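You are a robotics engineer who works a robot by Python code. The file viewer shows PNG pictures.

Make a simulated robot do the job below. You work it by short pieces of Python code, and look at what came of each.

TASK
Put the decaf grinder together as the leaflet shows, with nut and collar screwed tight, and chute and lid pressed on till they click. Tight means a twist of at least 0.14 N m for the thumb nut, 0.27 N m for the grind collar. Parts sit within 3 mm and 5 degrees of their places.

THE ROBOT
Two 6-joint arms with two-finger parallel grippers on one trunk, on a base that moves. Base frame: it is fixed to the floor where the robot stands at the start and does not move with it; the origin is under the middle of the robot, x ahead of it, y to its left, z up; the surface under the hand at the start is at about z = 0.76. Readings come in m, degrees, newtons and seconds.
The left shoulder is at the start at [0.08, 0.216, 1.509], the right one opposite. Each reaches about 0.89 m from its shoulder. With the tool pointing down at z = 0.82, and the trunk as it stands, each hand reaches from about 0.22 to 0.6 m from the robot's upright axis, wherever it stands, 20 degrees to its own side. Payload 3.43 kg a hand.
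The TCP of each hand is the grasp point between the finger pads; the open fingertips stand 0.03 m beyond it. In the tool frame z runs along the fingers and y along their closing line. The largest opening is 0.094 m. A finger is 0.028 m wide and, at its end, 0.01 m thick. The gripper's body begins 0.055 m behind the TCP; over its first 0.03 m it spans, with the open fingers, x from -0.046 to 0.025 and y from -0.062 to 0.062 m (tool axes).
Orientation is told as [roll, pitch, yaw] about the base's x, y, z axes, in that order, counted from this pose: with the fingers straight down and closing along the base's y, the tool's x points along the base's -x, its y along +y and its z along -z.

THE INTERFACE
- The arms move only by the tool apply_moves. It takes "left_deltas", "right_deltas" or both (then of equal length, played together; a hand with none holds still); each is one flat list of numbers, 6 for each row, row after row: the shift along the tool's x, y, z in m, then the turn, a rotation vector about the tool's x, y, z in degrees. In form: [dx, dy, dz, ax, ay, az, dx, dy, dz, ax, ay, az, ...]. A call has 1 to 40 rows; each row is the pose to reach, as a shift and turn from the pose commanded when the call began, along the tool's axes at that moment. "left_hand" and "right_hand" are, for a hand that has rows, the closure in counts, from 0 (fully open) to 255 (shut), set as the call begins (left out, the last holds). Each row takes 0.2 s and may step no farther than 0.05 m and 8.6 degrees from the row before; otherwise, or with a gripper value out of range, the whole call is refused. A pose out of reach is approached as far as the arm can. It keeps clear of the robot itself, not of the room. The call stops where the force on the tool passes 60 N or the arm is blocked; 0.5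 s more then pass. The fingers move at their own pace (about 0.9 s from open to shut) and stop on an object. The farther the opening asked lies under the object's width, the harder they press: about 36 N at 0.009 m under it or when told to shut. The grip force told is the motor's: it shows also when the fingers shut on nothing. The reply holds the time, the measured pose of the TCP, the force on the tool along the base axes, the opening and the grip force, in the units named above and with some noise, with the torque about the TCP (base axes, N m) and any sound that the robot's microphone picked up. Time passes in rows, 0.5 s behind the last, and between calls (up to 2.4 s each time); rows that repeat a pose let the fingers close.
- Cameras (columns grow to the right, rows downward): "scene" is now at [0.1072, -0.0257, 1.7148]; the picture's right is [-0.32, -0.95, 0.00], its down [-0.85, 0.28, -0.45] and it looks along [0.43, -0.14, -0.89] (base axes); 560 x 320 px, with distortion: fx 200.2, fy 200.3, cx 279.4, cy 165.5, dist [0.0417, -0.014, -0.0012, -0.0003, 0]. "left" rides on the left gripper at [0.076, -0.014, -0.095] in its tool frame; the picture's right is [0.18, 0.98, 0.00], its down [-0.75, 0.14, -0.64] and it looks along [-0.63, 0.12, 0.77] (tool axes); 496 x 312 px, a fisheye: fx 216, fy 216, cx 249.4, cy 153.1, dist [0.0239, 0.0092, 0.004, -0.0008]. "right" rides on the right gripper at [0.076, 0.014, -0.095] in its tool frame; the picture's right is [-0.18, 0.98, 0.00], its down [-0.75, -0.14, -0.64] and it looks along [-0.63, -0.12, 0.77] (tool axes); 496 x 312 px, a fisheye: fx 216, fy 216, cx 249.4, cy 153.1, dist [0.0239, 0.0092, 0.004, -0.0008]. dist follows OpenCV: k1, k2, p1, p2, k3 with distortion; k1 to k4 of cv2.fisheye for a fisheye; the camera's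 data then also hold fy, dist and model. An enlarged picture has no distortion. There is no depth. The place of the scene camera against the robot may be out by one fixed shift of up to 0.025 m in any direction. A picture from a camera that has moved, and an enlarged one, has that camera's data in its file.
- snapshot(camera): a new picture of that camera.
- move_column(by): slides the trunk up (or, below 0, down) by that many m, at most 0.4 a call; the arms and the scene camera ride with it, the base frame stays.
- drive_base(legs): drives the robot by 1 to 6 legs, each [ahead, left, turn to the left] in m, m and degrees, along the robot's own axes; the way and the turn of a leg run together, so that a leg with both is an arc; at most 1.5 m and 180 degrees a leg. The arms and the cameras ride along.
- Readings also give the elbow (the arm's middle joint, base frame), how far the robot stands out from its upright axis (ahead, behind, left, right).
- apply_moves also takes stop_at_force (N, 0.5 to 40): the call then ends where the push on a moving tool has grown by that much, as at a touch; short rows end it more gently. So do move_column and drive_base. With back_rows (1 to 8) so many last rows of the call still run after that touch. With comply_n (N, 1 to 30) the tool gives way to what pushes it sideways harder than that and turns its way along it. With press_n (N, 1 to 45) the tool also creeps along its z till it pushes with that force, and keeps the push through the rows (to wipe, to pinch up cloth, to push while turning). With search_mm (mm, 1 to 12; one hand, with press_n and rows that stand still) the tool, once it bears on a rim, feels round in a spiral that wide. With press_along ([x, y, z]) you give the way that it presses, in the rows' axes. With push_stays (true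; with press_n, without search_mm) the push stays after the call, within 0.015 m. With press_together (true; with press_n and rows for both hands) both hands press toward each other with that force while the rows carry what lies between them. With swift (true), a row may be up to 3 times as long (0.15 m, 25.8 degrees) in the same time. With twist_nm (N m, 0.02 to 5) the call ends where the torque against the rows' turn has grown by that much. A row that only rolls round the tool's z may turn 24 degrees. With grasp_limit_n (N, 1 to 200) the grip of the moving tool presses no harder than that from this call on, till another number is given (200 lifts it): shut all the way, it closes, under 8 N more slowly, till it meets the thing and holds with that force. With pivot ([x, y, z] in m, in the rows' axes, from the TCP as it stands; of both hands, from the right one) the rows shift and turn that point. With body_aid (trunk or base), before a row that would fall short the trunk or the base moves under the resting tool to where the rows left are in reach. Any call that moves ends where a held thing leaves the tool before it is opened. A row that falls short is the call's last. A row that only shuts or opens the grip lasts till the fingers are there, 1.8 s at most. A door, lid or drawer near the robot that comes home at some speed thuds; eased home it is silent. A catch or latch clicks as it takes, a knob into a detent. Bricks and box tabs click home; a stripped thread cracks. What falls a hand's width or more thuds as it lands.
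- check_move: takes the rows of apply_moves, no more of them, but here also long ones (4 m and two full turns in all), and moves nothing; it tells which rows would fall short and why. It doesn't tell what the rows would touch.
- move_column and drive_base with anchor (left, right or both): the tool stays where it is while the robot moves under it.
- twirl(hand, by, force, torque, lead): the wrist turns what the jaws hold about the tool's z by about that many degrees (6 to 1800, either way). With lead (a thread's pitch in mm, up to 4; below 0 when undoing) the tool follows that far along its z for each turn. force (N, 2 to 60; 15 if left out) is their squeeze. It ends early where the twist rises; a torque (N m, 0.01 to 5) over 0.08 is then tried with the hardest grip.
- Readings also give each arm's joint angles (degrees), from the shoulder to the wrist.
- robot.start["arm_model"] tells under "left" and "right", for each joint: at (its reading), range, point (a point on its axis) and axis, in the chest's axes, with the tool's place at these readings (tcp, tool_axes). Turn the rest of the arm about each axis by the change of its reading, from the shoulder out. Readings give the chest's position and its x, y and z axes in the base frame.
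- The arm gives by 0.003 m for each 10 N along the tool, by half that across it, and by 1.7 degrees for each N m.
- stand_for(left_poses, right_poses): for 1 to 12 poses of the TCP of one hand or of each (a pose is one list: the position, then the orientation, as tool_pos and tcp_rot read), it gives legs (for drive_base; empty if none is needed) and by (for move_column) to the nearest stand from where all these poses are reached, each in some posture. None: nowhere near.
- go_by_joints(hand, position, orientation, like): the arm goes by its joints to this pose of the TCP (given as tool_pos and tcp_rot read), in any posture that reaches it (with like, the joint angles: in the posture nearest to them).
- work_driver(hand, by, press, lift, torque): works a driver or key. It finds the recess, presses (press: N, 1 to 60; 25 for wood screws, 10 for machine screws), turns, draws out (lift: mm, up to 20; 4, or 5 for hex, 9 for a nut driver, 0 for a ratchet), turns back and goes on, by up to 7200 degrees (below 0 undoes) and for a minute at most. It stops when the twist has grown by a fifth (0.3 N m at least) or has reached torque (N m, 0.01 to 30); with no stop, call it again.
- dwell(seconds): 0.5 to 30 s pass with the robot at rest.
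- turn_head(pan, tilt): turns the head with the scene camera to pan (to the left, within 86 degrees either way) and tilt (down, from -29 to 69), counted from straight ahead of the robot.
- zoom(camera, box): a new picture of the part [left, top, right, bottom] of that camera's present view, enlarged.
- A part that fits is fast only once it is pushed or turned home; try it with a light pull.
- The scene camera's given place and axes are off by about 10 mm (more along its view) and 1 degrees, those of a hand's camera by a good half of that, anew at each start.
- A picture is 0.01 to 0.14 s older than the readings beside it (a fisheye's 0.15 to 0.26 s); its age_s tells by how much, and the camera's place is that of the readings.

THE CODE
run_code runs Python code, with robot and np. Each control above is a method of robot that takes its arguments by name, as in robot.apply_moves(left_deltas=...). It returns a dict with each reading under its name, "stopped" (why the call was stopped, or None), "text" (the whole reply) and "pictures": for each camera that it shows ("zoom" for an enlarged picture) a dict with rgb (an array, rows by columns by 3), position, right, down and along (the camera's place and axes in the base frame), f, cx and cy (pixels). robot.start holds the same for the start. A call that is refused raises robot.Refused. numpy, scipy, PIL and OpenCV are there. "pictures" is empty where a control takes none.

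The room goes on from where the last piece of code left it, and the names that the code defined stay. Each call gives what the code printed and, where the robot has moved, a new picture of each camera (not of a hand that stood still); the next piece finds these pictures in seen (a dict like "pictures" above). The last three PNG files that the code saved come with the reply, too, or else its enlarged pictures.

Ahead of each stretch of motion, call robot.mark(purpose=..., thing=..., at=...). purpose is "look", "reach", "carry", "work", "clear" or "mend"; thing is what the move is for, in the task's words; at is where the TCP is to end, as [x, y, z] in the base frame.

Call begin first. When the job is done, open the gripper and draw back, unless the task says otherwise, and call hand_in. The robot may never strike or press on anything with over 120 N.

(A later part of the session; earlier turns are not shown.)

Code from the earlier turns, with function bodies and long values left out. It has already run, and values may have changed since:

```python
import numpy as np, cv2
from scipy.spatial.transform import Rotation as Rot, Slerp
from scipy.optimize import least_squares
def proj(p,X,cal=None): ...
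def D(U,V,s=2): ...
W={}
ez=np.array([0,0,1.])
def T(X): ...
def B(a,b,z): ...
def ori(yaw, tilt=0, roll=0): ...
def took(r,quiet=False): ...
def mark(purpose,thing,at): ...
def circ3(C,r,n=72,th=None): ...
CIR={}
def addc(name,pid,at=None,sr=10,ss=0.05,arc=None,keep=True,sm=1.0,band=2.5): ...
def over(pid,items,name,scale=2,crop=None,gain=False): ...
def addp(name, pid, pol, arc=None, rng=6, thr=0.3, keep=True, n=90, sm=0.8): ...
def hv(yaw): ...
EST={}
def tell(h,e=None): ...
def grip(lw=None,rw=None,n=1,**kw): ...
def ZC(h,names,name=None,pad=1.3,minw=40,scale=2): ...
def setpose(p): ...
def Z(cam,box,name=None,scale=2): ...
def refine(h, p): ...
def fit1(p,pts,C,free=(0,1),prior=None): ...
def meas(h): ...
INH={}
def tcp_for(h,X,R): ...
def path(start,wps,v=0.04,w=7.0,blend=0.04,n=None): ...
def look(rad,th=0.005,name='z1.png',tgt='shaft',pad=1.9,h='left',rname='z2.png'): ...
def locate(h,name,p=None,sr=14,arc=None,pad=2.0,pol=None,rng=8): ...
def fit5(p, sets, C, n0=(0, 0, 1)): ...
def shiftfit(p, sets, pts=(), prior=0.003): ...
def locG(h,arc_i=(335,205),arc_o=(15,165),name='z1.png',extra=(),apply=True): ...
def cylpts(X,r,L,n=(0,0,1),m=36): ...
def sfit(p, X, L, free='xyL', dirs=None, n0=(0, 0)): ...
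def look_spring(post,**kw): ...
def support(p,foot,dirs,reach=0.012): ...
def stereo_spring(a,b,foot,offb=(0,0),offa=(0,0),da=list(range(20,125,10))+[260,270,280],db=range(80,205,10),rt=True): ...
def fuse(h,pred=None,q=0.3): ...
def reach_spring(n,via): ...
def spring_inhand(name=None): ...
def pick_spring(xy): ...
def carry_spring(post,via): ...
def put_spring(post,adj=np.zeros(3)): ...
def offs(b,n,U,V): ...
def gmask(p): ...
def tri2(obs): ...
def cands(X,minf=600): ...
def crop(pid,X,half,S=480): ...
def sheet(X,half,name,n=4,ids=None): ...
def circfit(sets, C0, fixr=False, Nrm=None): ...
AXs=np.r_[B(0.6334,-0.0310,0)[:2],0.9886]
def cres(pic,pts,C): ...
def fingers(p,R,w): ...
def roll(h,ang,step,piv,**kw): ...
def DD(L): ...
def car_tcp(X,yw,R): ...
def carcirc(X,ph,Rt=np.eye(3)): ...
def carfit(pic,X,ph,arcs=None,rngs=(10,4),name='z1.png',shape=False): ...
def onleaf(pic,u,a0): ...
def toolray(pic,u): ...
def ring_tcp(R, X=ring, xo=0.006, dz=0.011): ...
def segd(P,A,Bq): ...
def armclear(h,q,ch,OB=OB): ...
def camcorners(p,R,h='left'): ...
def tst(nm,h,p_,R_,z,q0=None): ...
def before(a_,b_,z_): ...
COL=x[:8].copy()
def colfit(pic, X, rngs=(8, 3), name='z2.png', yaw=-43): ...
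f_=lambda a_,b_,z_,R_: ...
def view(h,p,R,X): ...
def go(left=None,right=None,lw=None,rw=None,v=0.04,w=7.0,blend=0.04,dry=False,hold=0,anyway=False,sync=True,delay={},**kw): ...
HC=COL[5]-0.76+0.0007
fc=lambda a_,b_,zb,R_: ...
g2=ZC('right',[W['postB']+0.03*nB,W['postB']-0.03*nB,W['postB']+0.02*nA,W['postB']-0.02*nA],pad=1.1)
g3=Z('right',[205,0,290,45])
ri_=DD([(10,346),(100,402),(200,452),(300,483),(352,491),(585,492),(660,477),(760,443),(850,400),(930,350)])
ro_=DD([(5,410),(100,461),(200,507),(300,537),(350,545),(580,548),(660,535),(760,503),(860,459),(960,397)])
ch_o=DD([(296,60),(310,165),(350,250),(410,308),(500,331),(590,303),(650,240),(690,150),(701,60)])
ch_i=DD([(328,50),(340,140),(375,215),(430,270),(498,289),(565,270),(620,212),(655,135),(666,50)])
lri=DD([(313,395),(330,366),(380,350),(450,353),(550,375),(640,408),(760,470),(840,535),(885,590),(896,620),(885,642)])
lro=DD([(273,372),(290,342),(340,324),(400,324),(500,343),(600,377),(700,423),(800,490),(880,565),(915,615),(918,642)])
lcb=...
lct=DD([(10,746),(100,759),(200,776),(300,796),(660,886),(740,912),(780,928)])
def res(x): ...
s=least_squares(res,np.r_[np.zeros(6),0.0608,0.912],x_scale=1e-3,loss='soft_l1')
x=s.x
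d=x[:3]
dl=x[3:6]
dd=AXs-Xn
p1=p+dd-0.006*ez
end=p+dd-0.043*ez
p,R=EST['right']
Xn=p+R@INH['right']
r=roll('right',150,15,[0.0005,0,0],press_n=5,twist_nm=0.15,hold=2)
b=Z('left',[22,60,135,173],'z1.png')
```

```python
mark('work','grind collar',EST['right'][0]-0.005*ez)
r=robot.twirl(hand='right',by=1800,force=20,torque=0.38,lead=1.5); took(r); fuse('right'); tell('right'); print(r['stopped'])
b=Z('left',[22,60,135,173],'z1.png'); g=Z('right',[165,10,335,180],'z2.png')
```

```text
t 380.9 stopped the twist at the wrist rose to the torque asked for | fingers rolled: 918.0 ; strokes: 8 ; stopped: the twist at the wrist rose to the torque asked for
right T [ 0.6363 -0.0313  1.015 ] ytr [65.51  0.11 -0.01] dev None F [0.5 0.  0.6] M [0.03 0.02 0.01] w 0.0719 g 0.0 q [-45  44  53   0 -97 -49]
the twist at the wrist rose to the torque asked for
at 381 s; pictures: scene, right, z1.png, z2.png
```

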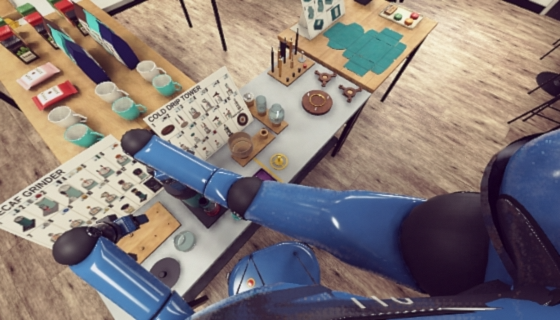

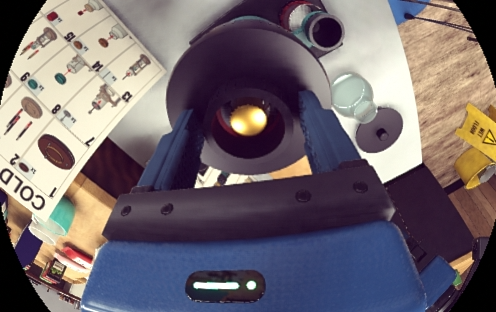

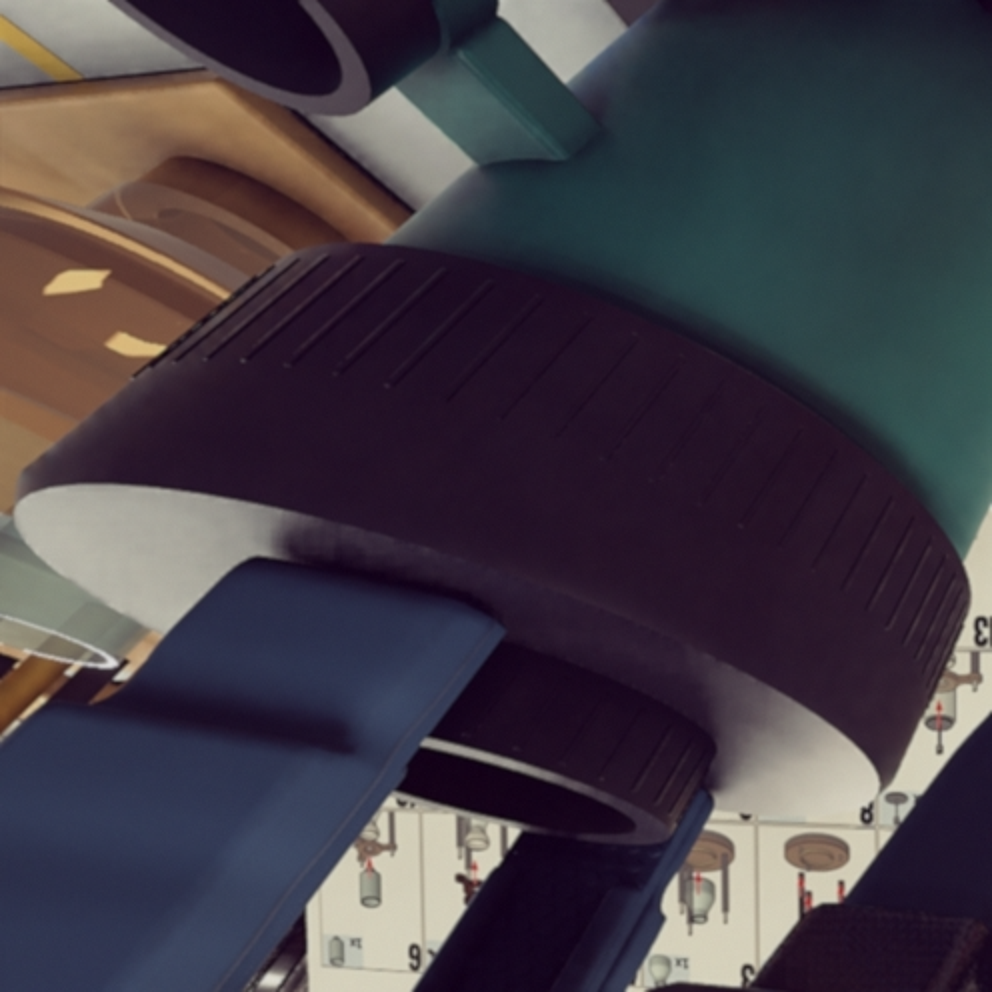

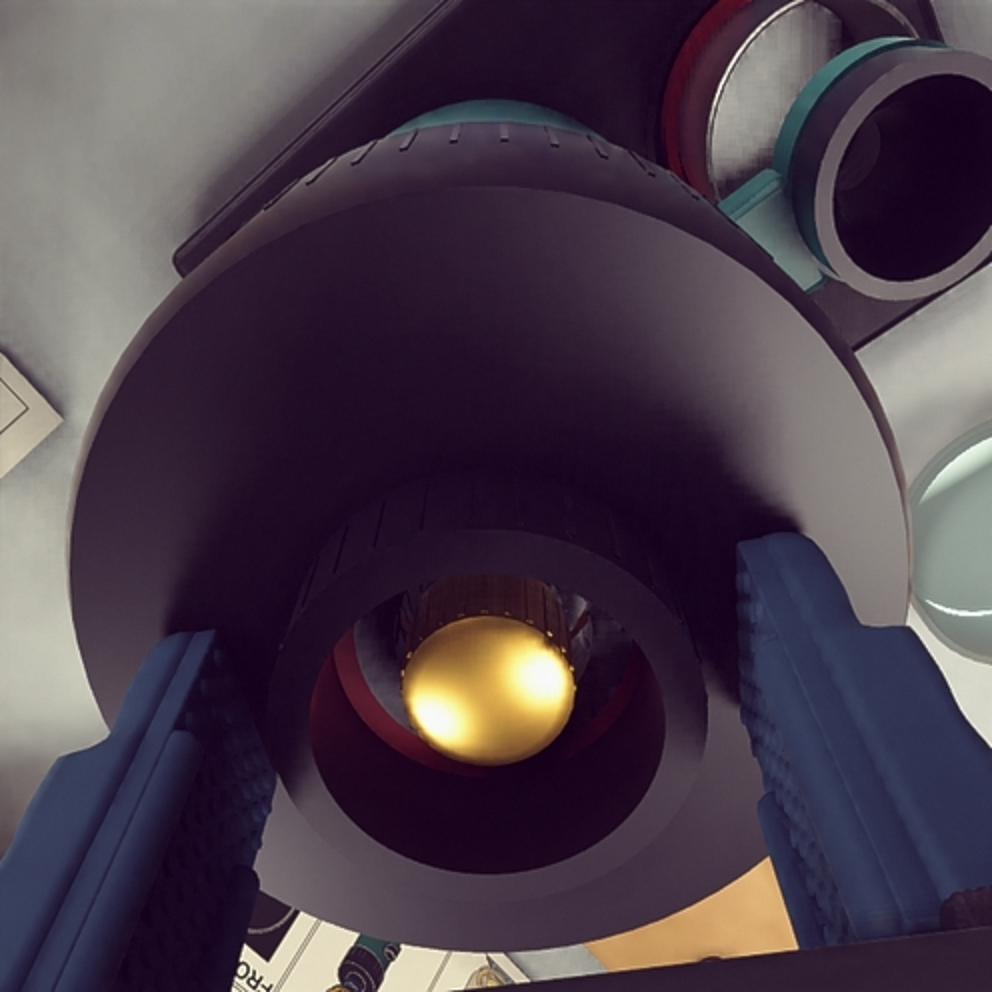

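```python
p,R=EST['right']
CIR['neck']=np.r_[AXs[:2],1.0065,COL[4]]; co5=ZC('right',['neck'],pad=2.2)
Xn=colfit(co5,np.r_[AXs[:2],1.0065],rngs=(16,6,3),name='z3.png',yaw=52); print('in tool',R.T@(Xn-p))
gk=CIR['gask_t'].copy(); print(T(gk[:3]),gk[3])
Rgk=ori(55,0,0); hov=np.r_[gk[:2],0.84]
mark('reach','gasket',hov)
r=go(right=[(p+0.032*ez,R,0.008),(B(0.585,-0.152,1.04),Rgk,0.035),(np.r_[gk[:2],0.94],Rgk,0.04),(hov,Rgk)],rw=0.069,hold=2,grasp_limit_n=200)
a=ZC('right',['gask_t'],'z1.png',pad=1.8)
b=Z('left',[22,60,135,173],'z2.png')
```

```text
pic 266 right [152.  29. 351. 227.] f 447.4
neck top [ 0.635  -0.0327  1.0053] [54, 12, 11] 0.13
in tool [0.0018 0.0006 0.0097]
[ 0.5552 -0.1594  0.7761] 0.029050723401011315
t 383.8 stopped None | right joints allow a turn about the tool's z of: [220.0, -120.0]
right T [ 0.5548 -0.1593  0.8399] ytr [54.92  0.06  0.09] dev [-1.2  0.1 -0.2] F [-0.3  0.   0.3] M [ 0.   -0.01 -0.01] w 0.0687 g 0.1 q [-34  26  54   0 -80 -50]
pic 267 right [186.  35. 308. 157.] f 774.4
at 384 s; pictures: scene, right, z3.png, z1.png, z2.png
```

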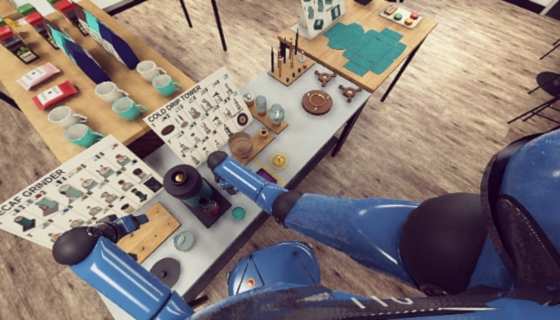

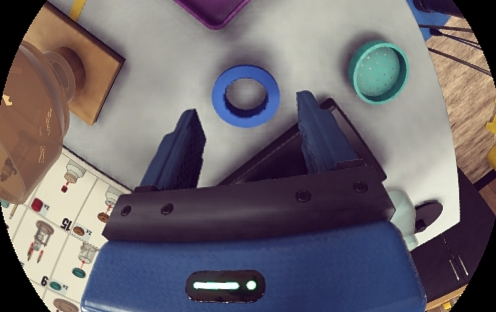

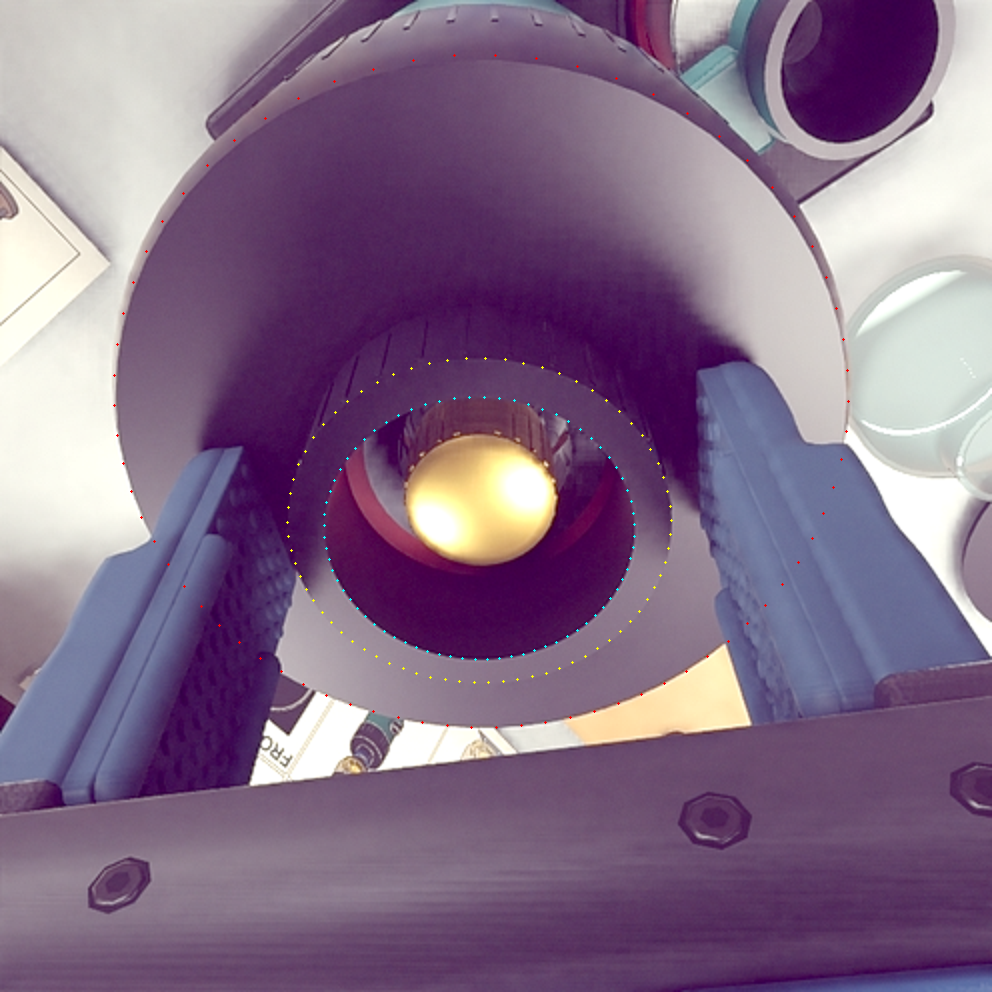

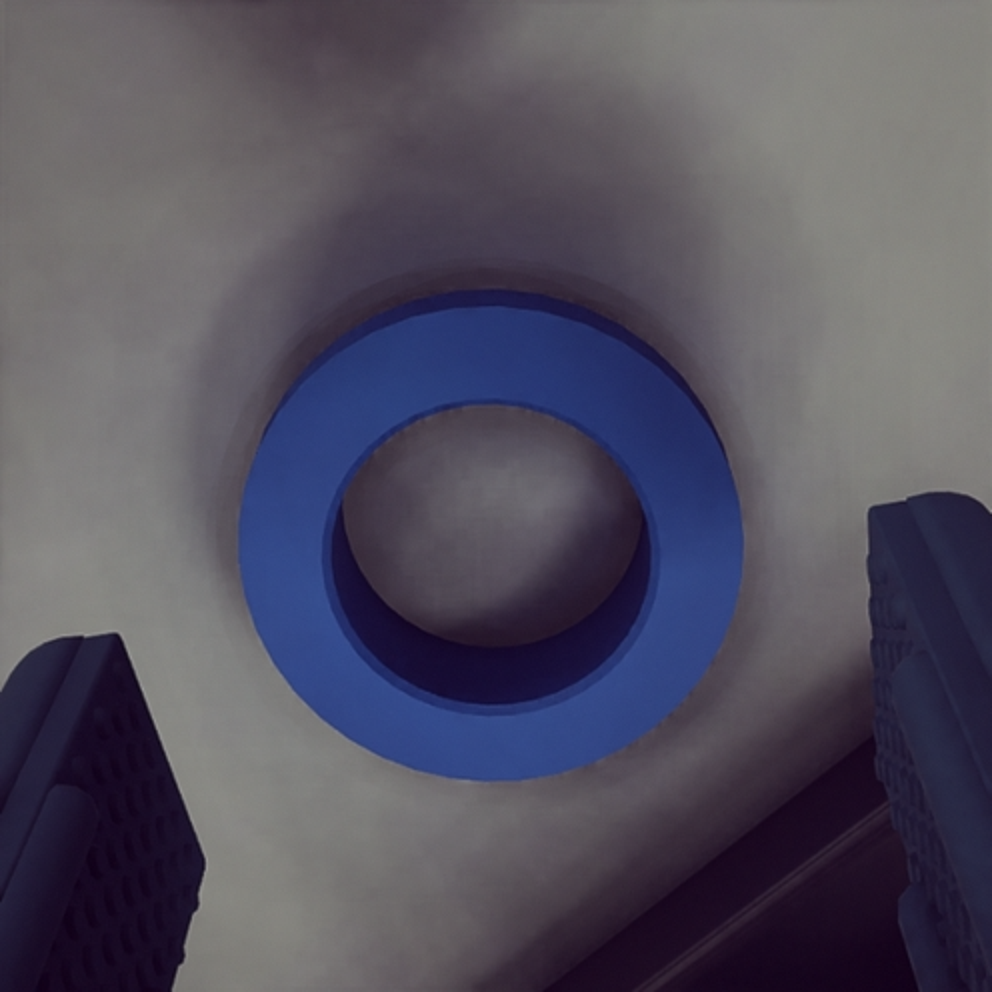

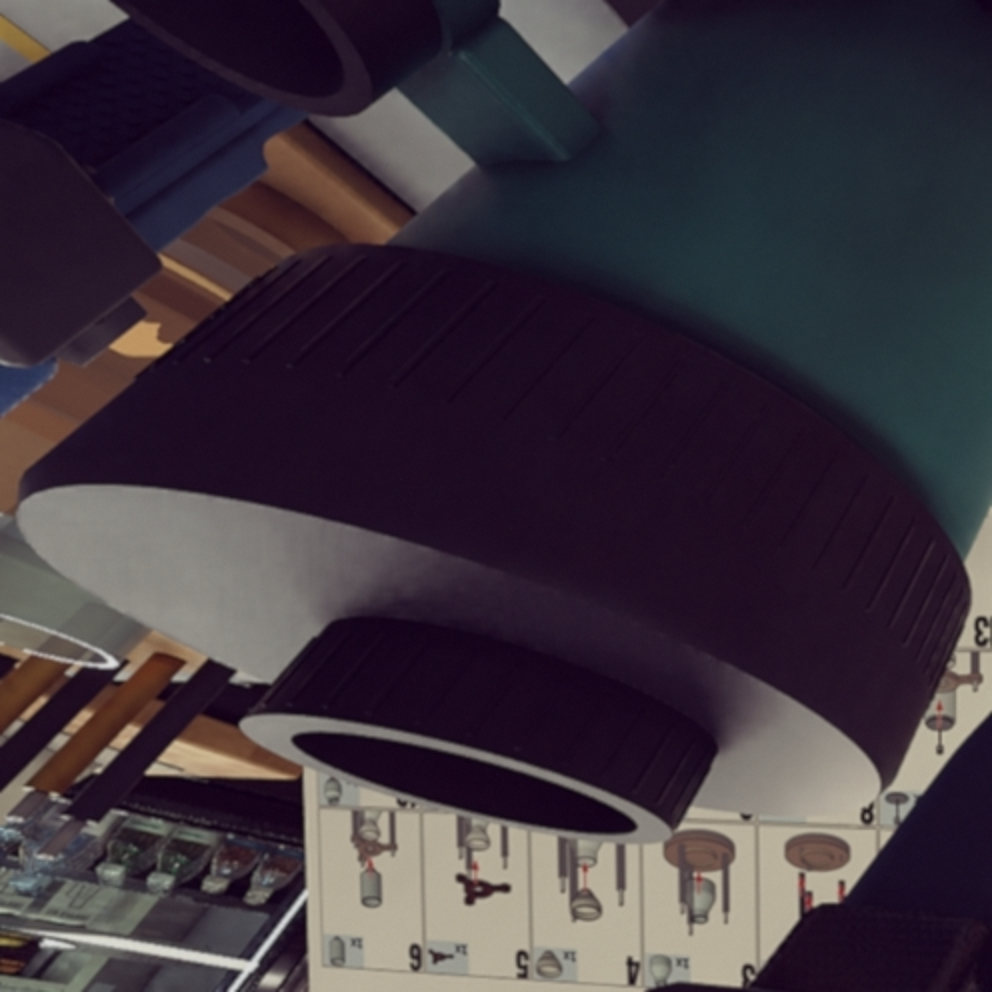

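```python
c,c2=locate('right','gask_t',p=a)
fl=DD([(300,378),(360,327),(420,300),(490,289),(560,297),(620,322),(680,373)])
bi=DD([(345,520),(365,580),(420,628),(490,647),(560,632),(615,590),(640,530)])
bt=DD([(333,560),(350,625),(410,682),(490,704),(570,686),(630,630),(651,560)])
s=least_squares(lambda z:cres(a,fl,np.r_[c2[:2],c2[2]-z[0],c2[3]]),[0.004],x_scale=1e-3); print('flange',s.x,np.std(s.fun))
s=least_squares(lambda z:np.r_[cres(a,bi,np.r_[c2[:2],c2[2]-z[0],z[1]]),cres(a,bt,np.r_[c2[:2],c2[2]-0.001,z[1]])],[0.016,0.018],x_scale=1e-3); print('height, bore r',s.x,np.std(s.fun))
hop4=Z('right',[0,30,110,170],'z1.png')
hs2=Z('scene',[218,120,268,170],'z2.png')
```

```text
gask_t seen at [ 0.5574 -0.1602  0.7761] 0.93 z free [ 0.557  -0.1606  0.7775] 0.16 n 67
flange [0.0059] 1.0969113115522189
height, bore r [0.0158 0.0185] 0.4343528084984386
at 384 s; pictures: z1.png, z2.png
```

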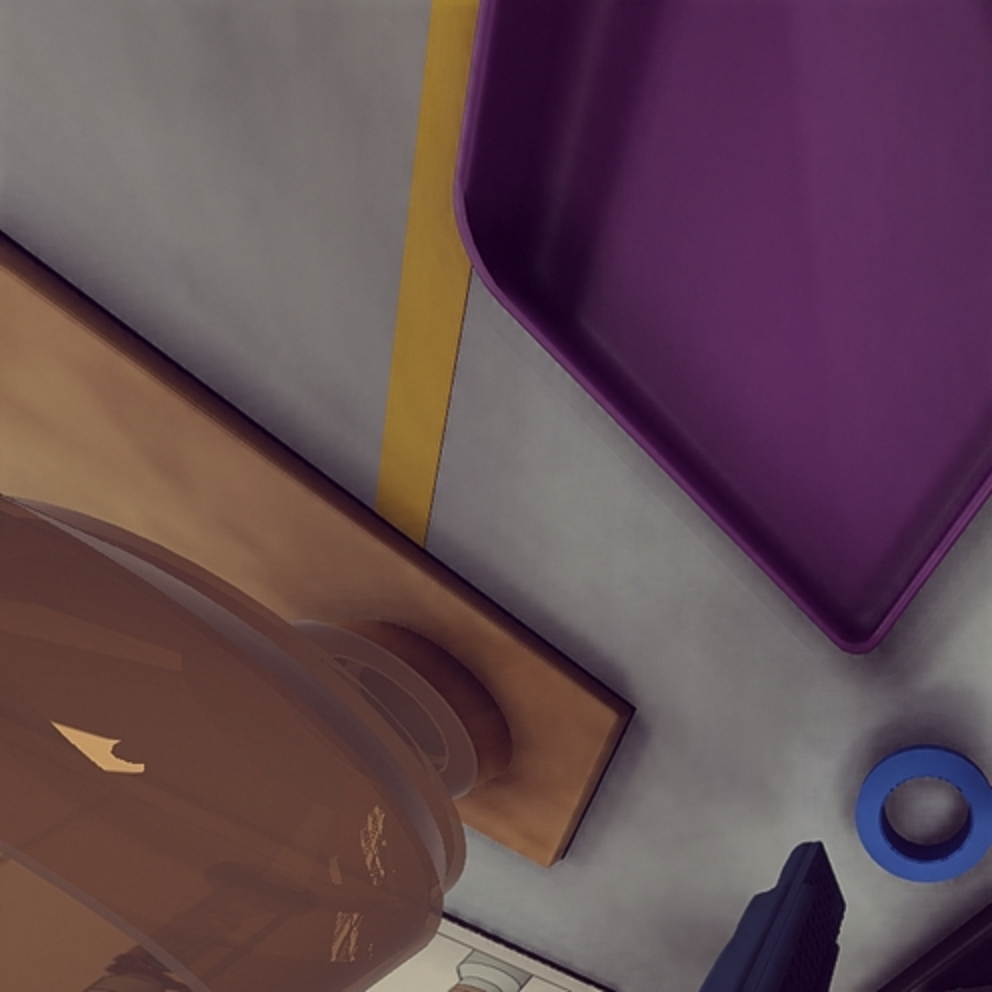

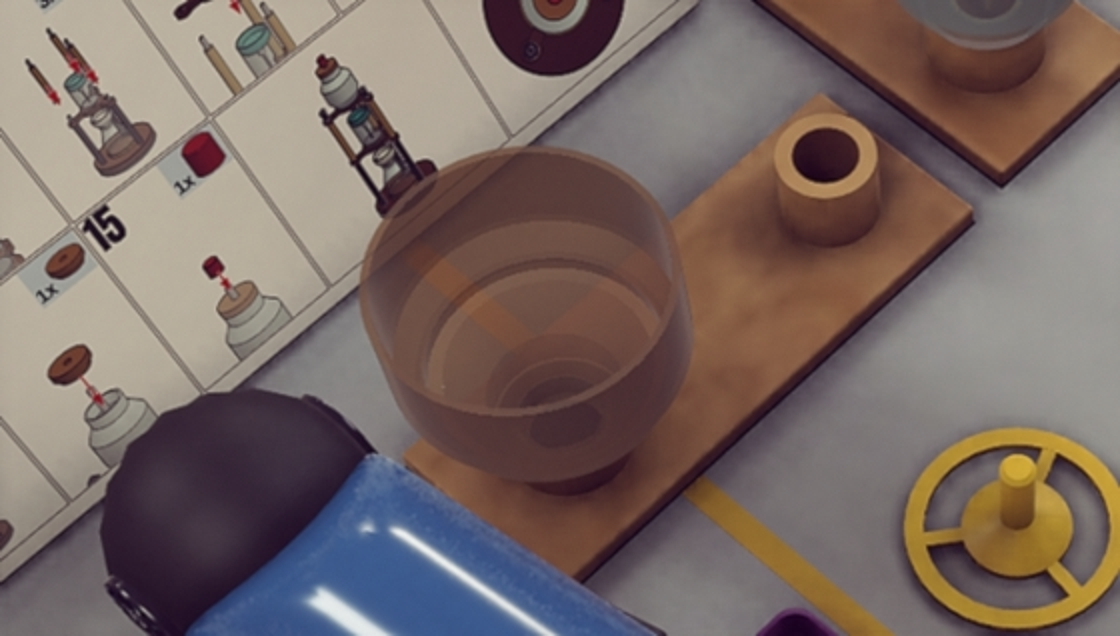

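```python
gk=c2.copy(); g_=np.r_[gk[:2],gk[2]-0.006+0.03]
mark('reach','gasket',g_)
r=go(right=[(g_+0.015*ez,Rgk,0.005),(g_,Rgk)],v=0.02)
grip(rw=0.0,n=2,grasp_limit_n=15)
CIR['gask_t']=gk.copy(); a=ZC('right',['gask_t'],pad=1.5)
pts=addc('gask_t',a['id'],sr=14,ss=0.03,keep=False); c2,e2=fit1(a,pts,CIR['gask_t'],(0,1,2)); p,R=EST['right']; INH['right']=R.T@(c2[:3]-p); print(INH['right'],e2)
over(a['id'],[circ3(c2,c2[3])],'z1.png')
```

```text
t 384.9 stopped None | right joints allow a turn about the tool's z of: [220.0, -120.0]
right T [ 0.5569 -0.1604  0.8016] ytr [54.99  0.06  0.08] dev [-1.   1.4  1.3] F [0.1 0.1 0.6] M [-0.02 -0.01 -0.02] w 0.0687 g 0.0 q [-34  30  39   0 -69 -51]
t 386.5 stopped None | right joints allow a turn about the tool's z of: [220.0, -120.0]
right T [ 0.5568 -0.1604  0.8016] ytr [54.9   0.07  0.02] dev [-2.3  0.1  0.1] F [0.6 0.  0.3] M [-0.   -0.03  0.  ] w 0.0565 g 13.1 q [-34  30  39   0 -69 -50]
pic 271 right [184.  58. 307. 181.] f 796.7
[0.0005 0.0003 0.0237] 0.24540077179223815
at 387 s; pictures: scene, right, z1.png
```

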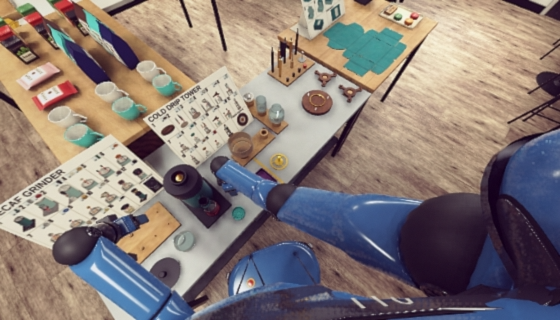

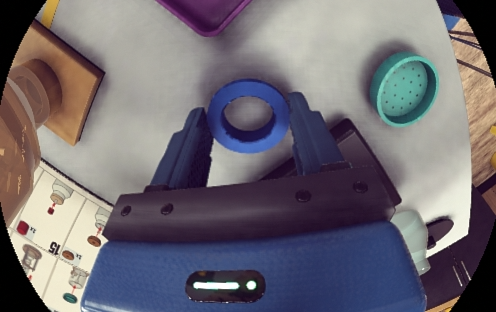

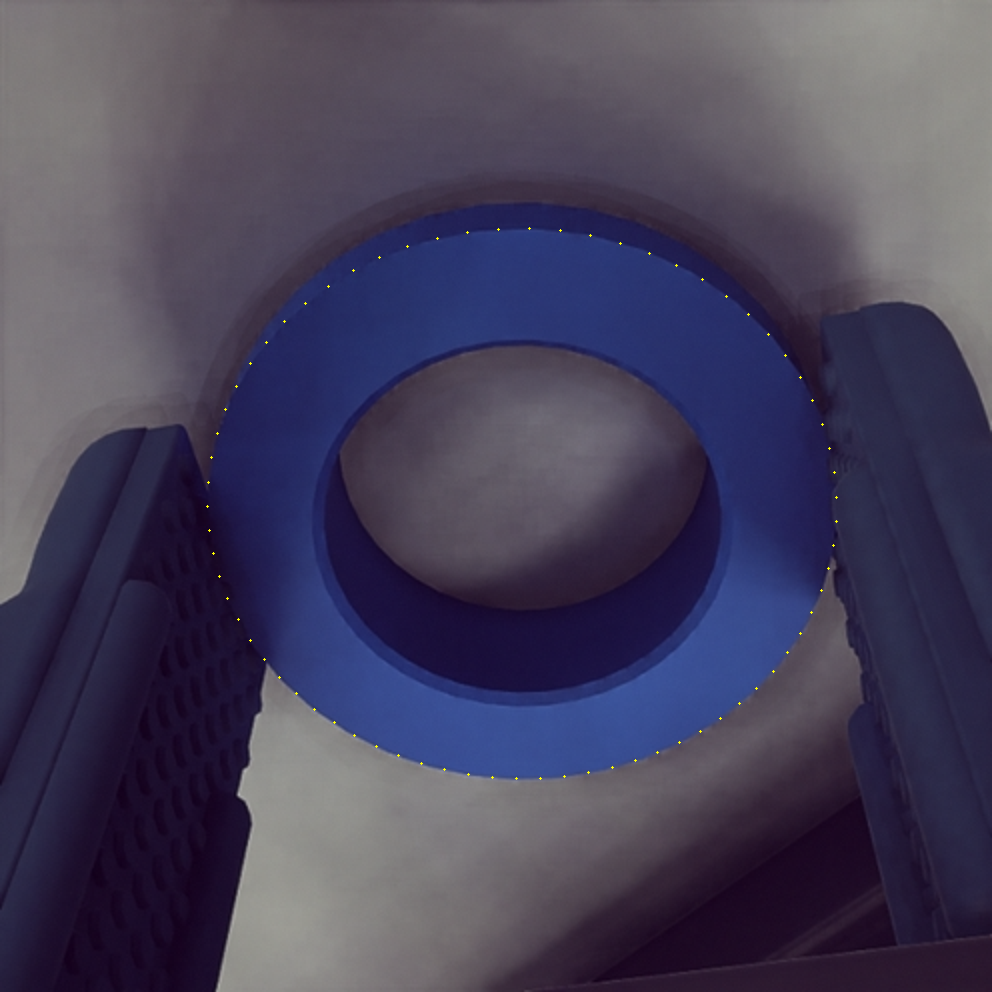

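```python
p,R=EST['right']
NK=B(0.6345,-0.0322,1.0055)
hov=tcp_for('right',NK+(0.016+0.006)*ez,R)
mark('carry','gasket',hov)
r=go(right=[(np.r_[p[:2],0.96],R,0.05),(B(0.578,-0.148,1.053),R,0.035),(hov+0.003*ez,R,0.003),(hov,R)],hold=2)
p,R=EST['right']; CIR['gask_t'][:3]=p+R@INH['right']
a=ZC('right',['gask_t'],pad=2.2)
over(a['id'],[circ3(CIR['gask_t'],CIR['gask_t'][3]),circ3(NK,COL[4]),circ3(NK,COL[6]),circ3(NK-(COL[5]-COL[3])*ez,COL[2]),circ3(np.r_[NK[:2],0.9915],0.0123)],'z1.png',gain=1.8)
b=Z('left',[22,100,112,190])
over(b['id'],[circ3(CIR['gask_t'],CIR['gask_t'][3]),circ3(CIR['gask_t'][:3]-0.016*ez,0.0232),circ3(NK,COL[4]),circ3(NK,COL[6])],'z2.png',gain=1.8)
```

```text
t 389.4 stopped None | right joints allow a turn about the tool's z of: [210.0, -130.0]
right T [ 0.6348 -0.0319  1.0511] ytr [54.88  0.11  0.01] dev [-0.5  0.1 -0.2] F [ 0.2  0.  -0.3] M [-0.02 -0.   -0.04] w 0.0565 g 12.6 q [ -46   44   59    0 -104  -39]
pic 272 right [157.  27. 339. 209.] f 493.3
at 389 s; pictures: scene, right, z1.png, z2.png
```

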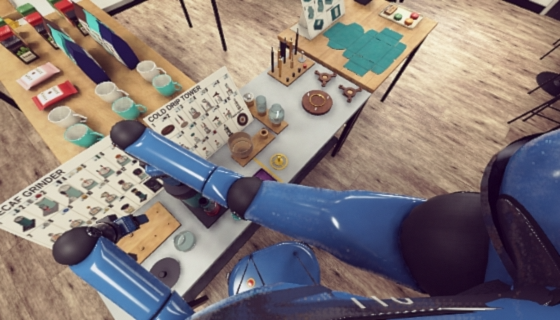

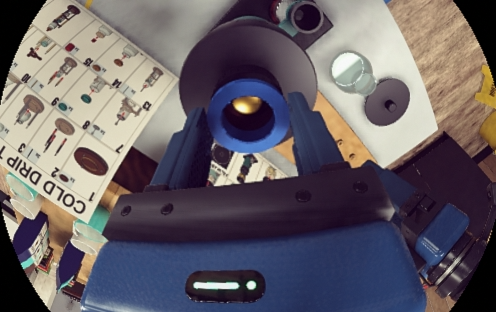

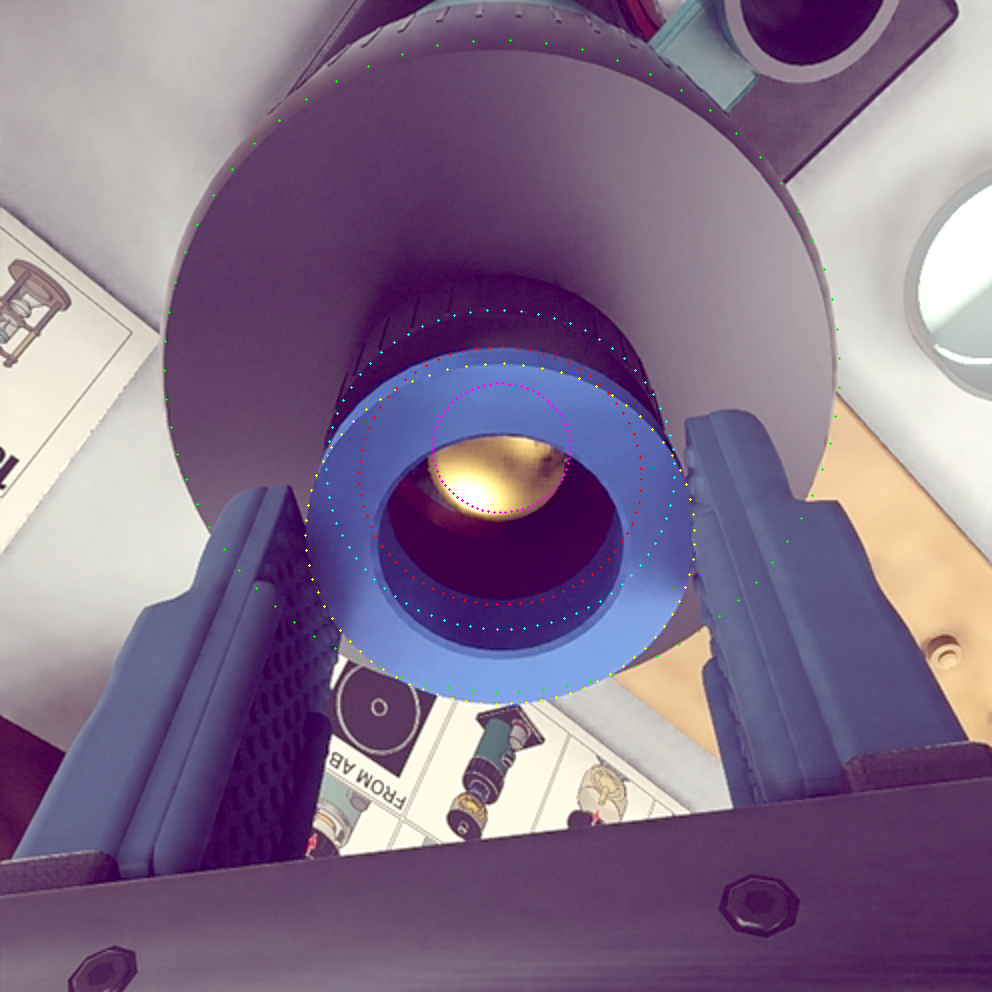

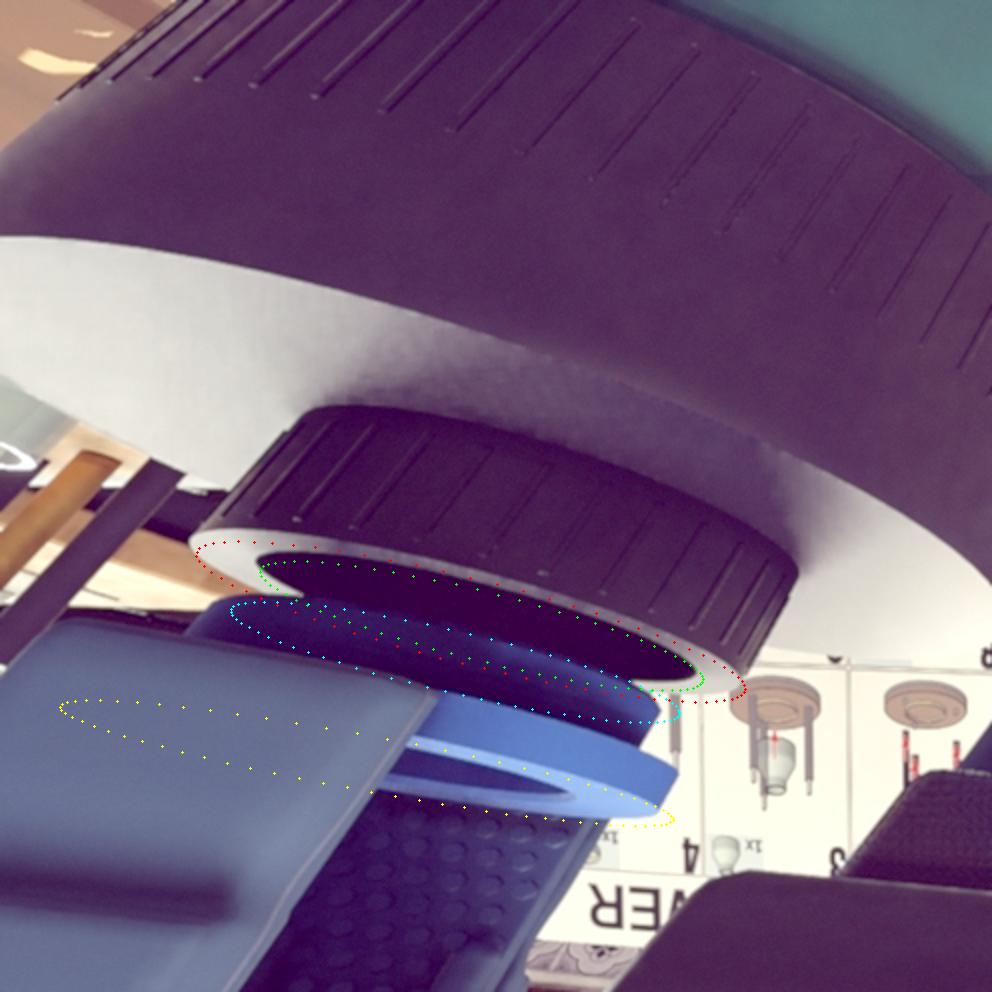

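```python
GT=CIR['gask_t'].copy()
r_pl=DD([(166,380),(178,275),(230,180),(320,100),(410,62),(500,49),(600,64),(700,112),(780,190),(825,285),(835,380),(825,455),(810,495),(190,490),(172,430),(700,630),(650,660)])
r_nut=DD([(429,465),(440,495),(470,516),(500,521),(535,513),(560,490),(568,460)])
l_no=DD([(190,542),(230,528),(300,529),(400,546),(500,572),(600,606),(700,652),(740,680),(735,692),(700,694),(250,585)])
l_ni=DD([(258,562),(300,552),(400,562),(500,586),(600,620),(680,658),(697,675),(670,680)])
l_gt=DD([(420,738),(500,754),(600,782),(650,802),(660,812),(630,819),(560,817),(450,803),(385,790)])
l_gb=DD([(222,599),(260,596),(300,598),(620,682),(650,698),(660,712)])
def res(x):
    d=np.r_[x[:3],0]; dl=np.r_[x[3:6],0]; rs=x[6]
    return np.concatenate([cres(a,r_pl,np.r_[NK-(COL[5]-COL[3])*ez,COL[2]]-d),cres(a,r_nut,np.r_[NK[:2],0.9915+x[7],0.0123]-d),
      cres(b,l_no,np.r_[NK,COL[4]]+dl),cres(b,l_ni,np.r_[NK,COL[6]]+dl),cres(b,l_gt,GT+d+dl),cres(b,l_gb,np.r_[GT[:3]-0.016*ez,rs]+d+dl),[x[7]/0.001]])
s=least_squares(res,np.r_[np.zeros(6),0.023,0],x_scale=1e-3,loss='soft_l1'); x=s.x; print(T(x[:3])*1e3,T(x[3:6])*1e3,x[6:],np.std(s.fun)); d=x[:3]; dl=x[3:6]
over(b['id'],[circ3(GT[:3]+d+dl,GT[3]),circ3(GT[:3]+d+dl-0.016*ez,x[6]),circ3(NK+dl,COL[4]),circ3(NK+dl,COL[6])],'z2.png',gain=1.8); DLs=dl.copy()
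```

```text
[-0.9267 -0.4912  0.6681] [-0.8149 -0.6701 -1.321 ] [0.0224 0.0023] 1.1842920175066536
at 389 s; pictures: z2.png
```

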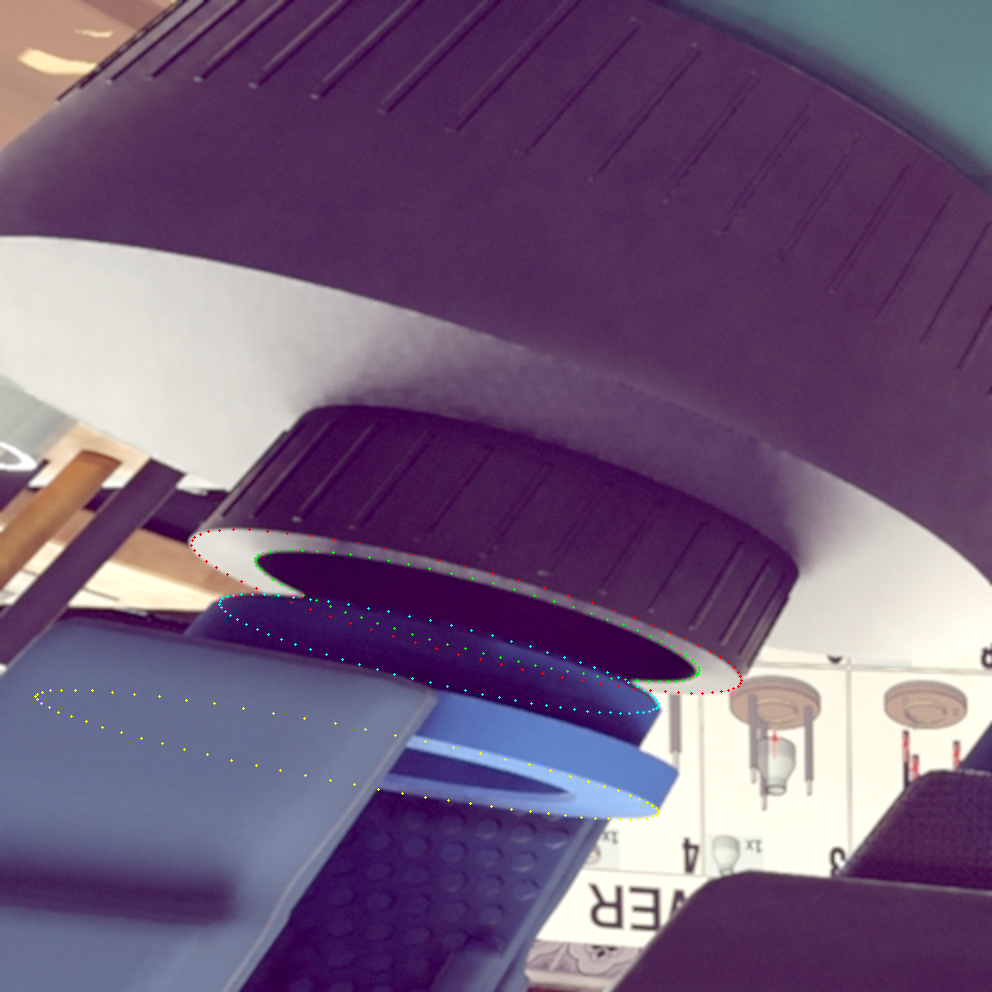

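```python
EST['right']=(p+d,R); p,R=EST['right']; cc=p+R@INH['right']; dd=NK-cc; dd[2]=0; print(T(dd))
p1=p+dd-0.002*ez; end=p+dd+(NK[2]+0.006-0.002-cc[2])*ez
mark('carry','gasket',end)
r=go(right=[(p1,R,0.0),(end,R)],v=0.004,stop_at_force=4)
p,R=EST['right']; print('top',T(p+R@INH['right']))
b=Z('left',[22,100,112,190],'z2.png')
```

```text
[0.0011 0.0004 0.    ]
t 390.9 stopped stopped in row 5 (right hand): the force on the tool changed by as much as was asked; the commanded pose now lies on the row's line, as far along as the tool got | right joints allow a turn about the tool's z of: [210.0, -130.0] ; stopped in row 5 (right hand): the force on the tool changed by as much as was asked; the commanded pose now lies on the row's line, as far along as the tool got
right T [ 0.6362 -0.0311  1.0436] ytr [54.87  0.06  0.07] dev None F [-0.4 -0.8  0.1] M [-0.01  0.04 -0.01] w 0.0565 g 12.5 q [ -46   45   57    0 -102  -39]
top [ 0.6357 -0.0314  1.0199]
at 391 s; pictures: scene, right, z2.png
```

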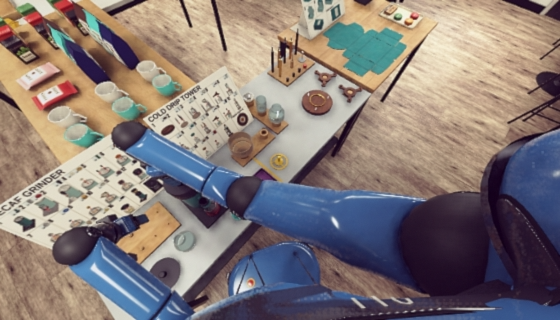

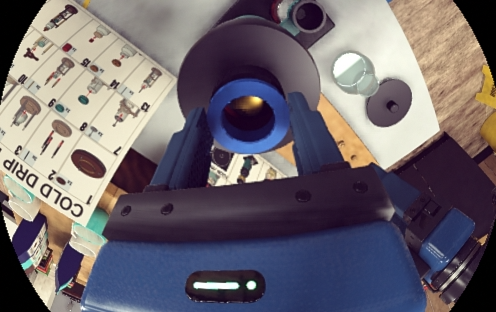

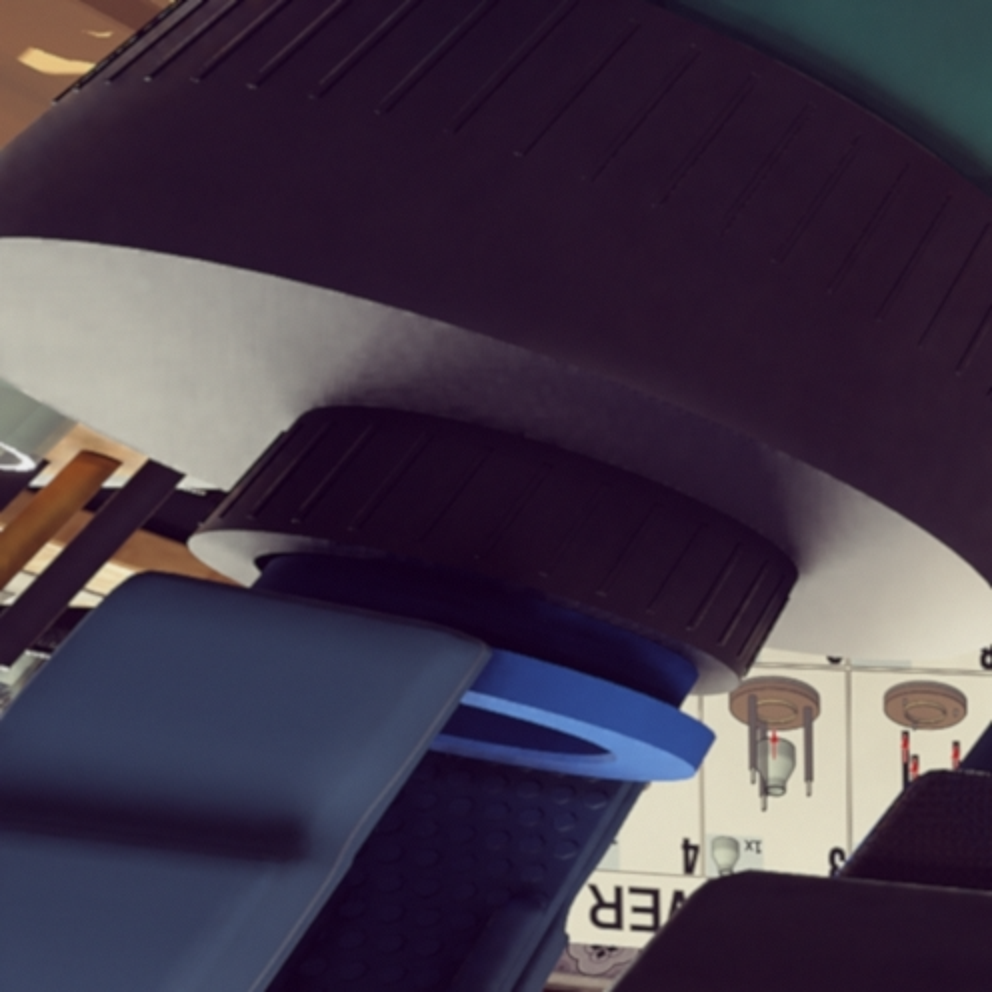

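```python
p,R=EST['right']; dd=-0.0006*hv(35); dl_=R.T@dd
mark('carry','gasket',p+dd-0.008*ez)
r=robot.apply_moves(right_deltas=list(np.r_[dl_,0,0,0])*8,press_n=5); took(r); print(r['right_mean force']); fuse('right'); tell('right')
p,R=EST['right']; print('top',T(p+R@INH['right']))
b=Z('left',[22,100,112,190],'z2.png')
```

```text
t 392.6 stopped None | right joints allow a turn about the tool's z of: [210.0, -130.0]
[-1.74, -0.59, 4.65]
right T [ 0.634  -0.0304  1.043 ] ytr [54.89  0.17 -0.06] dev None F [-1.9 -1.6  4.9] M [ 0.04 -0.    0.02] w 0.0565 g 12.7 q [ -45   45   58    0 -102  -39]
top [ 0.6336 -0.0306  1.0193]
at 393 s; pictures: scene, z2.png
```

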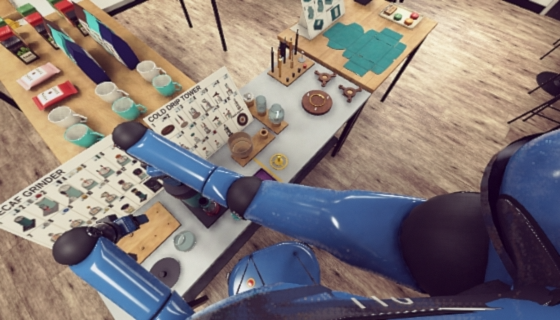

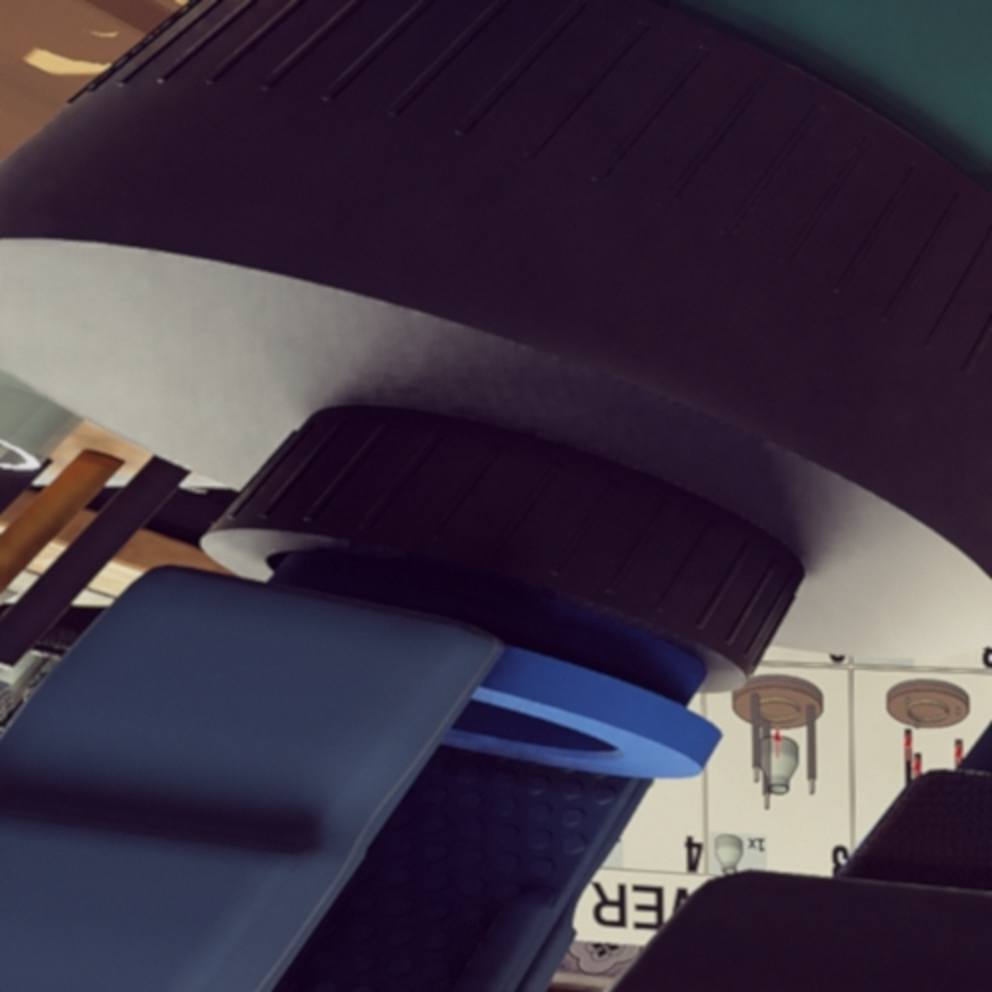

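```python
p,R=EST['right']; CIR['gask_t'][:3]=p+R@INH['right']
a=ZC('right',['gask_t'],pad=2.2)
a2=ZC('right',['gask_t'],pad=1.3)
pts=addc('gask_t',a2['id'],sr=14,ss=0.03,keep=False)
CIR['tmp']=np.r_[CIR['gask_t'][:3],0.0194]; pti=addp('tmp',a2['id'],1,(0,100),rng=6,keep=False)
def circ5(pic,sets,X0):
    def pts3(x,r,dz):
        Rt=Rot.from_rotvec([x[3],x[4],0]).as_matrix(); th=np.linspace(0,2*np.pi,720,endpoint=False); return x[:3]+(np.c_[r*np.cos(th),r*np.sin(th),dz+0*th])@Rt.T
    def res(x):
        o=[]
        for pc,pts,r,dz,sh in sets:
            uv=proj(pc,pts3(x,r,dz)+sh); pts=np.asarray(pts); dd=np.linalg.norm(pts[:,None]-uv[None],axis=2); j=dd.argmin(1); tv=uv[(j+1)%720]-uv[j-1]; tv/=np.linalg.norm(tv,axis=1)[:,None]; e=pts-uv[j]; o.append(e[:,0]*tv[:,1]-e[:,1]*tv[:,0])
        return np.concatenate(o)
    s=least_squares(res,np.r_[X0,0,0],x_scale=[1e-3]*3+[0.02]*2,loss='cauchy',f_scale=0.6); x=s.x; n=Rot.from_rotvec([x[3],x[4],0]).as_matrix()[:,2]
    print('centre',T(x[:3]),'normal leans (a,b) deg',np.degrees(T(n)[:2]).round(2),'med',np.median(np.abs(s.fun)).round(2)); return x,pts3
x,pts3=circ5(a2,[(a2,pts,0.02905,0,0)],CIR['gask_t'][:3]); print('in tool',R.T@(x[:3]-p),INH['right'])
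over(a['id'],[pts3(x,0.02905,0)[::10],circ3(NK,COL[4]),circ3(NK-(COL[5]-COL[3])*ez,COL[2]),circ3(np.r_[NK[:2],0.9935],0.0123)],'z1.png',gain=1.8)
b=Z('left',[35,125,105,195]); over(b['id'],[np.array([NK])],'z2.png',gain=2.5)
```

```text
pic 276 right [157.  26. 340. 209.] f 489.4
pic 277 right [194.  64. 302. 172.] f 920.2
centre [ 0.6335 -0.0306  1.0194] normal leans (a,b) deg [-1.02 -0.98] med 0.12
in tool [0.0005 0.0003 0.0236] [0.0005 0.0003 0.0237]
at 393 s; pictures: z1.png, z2.png
```

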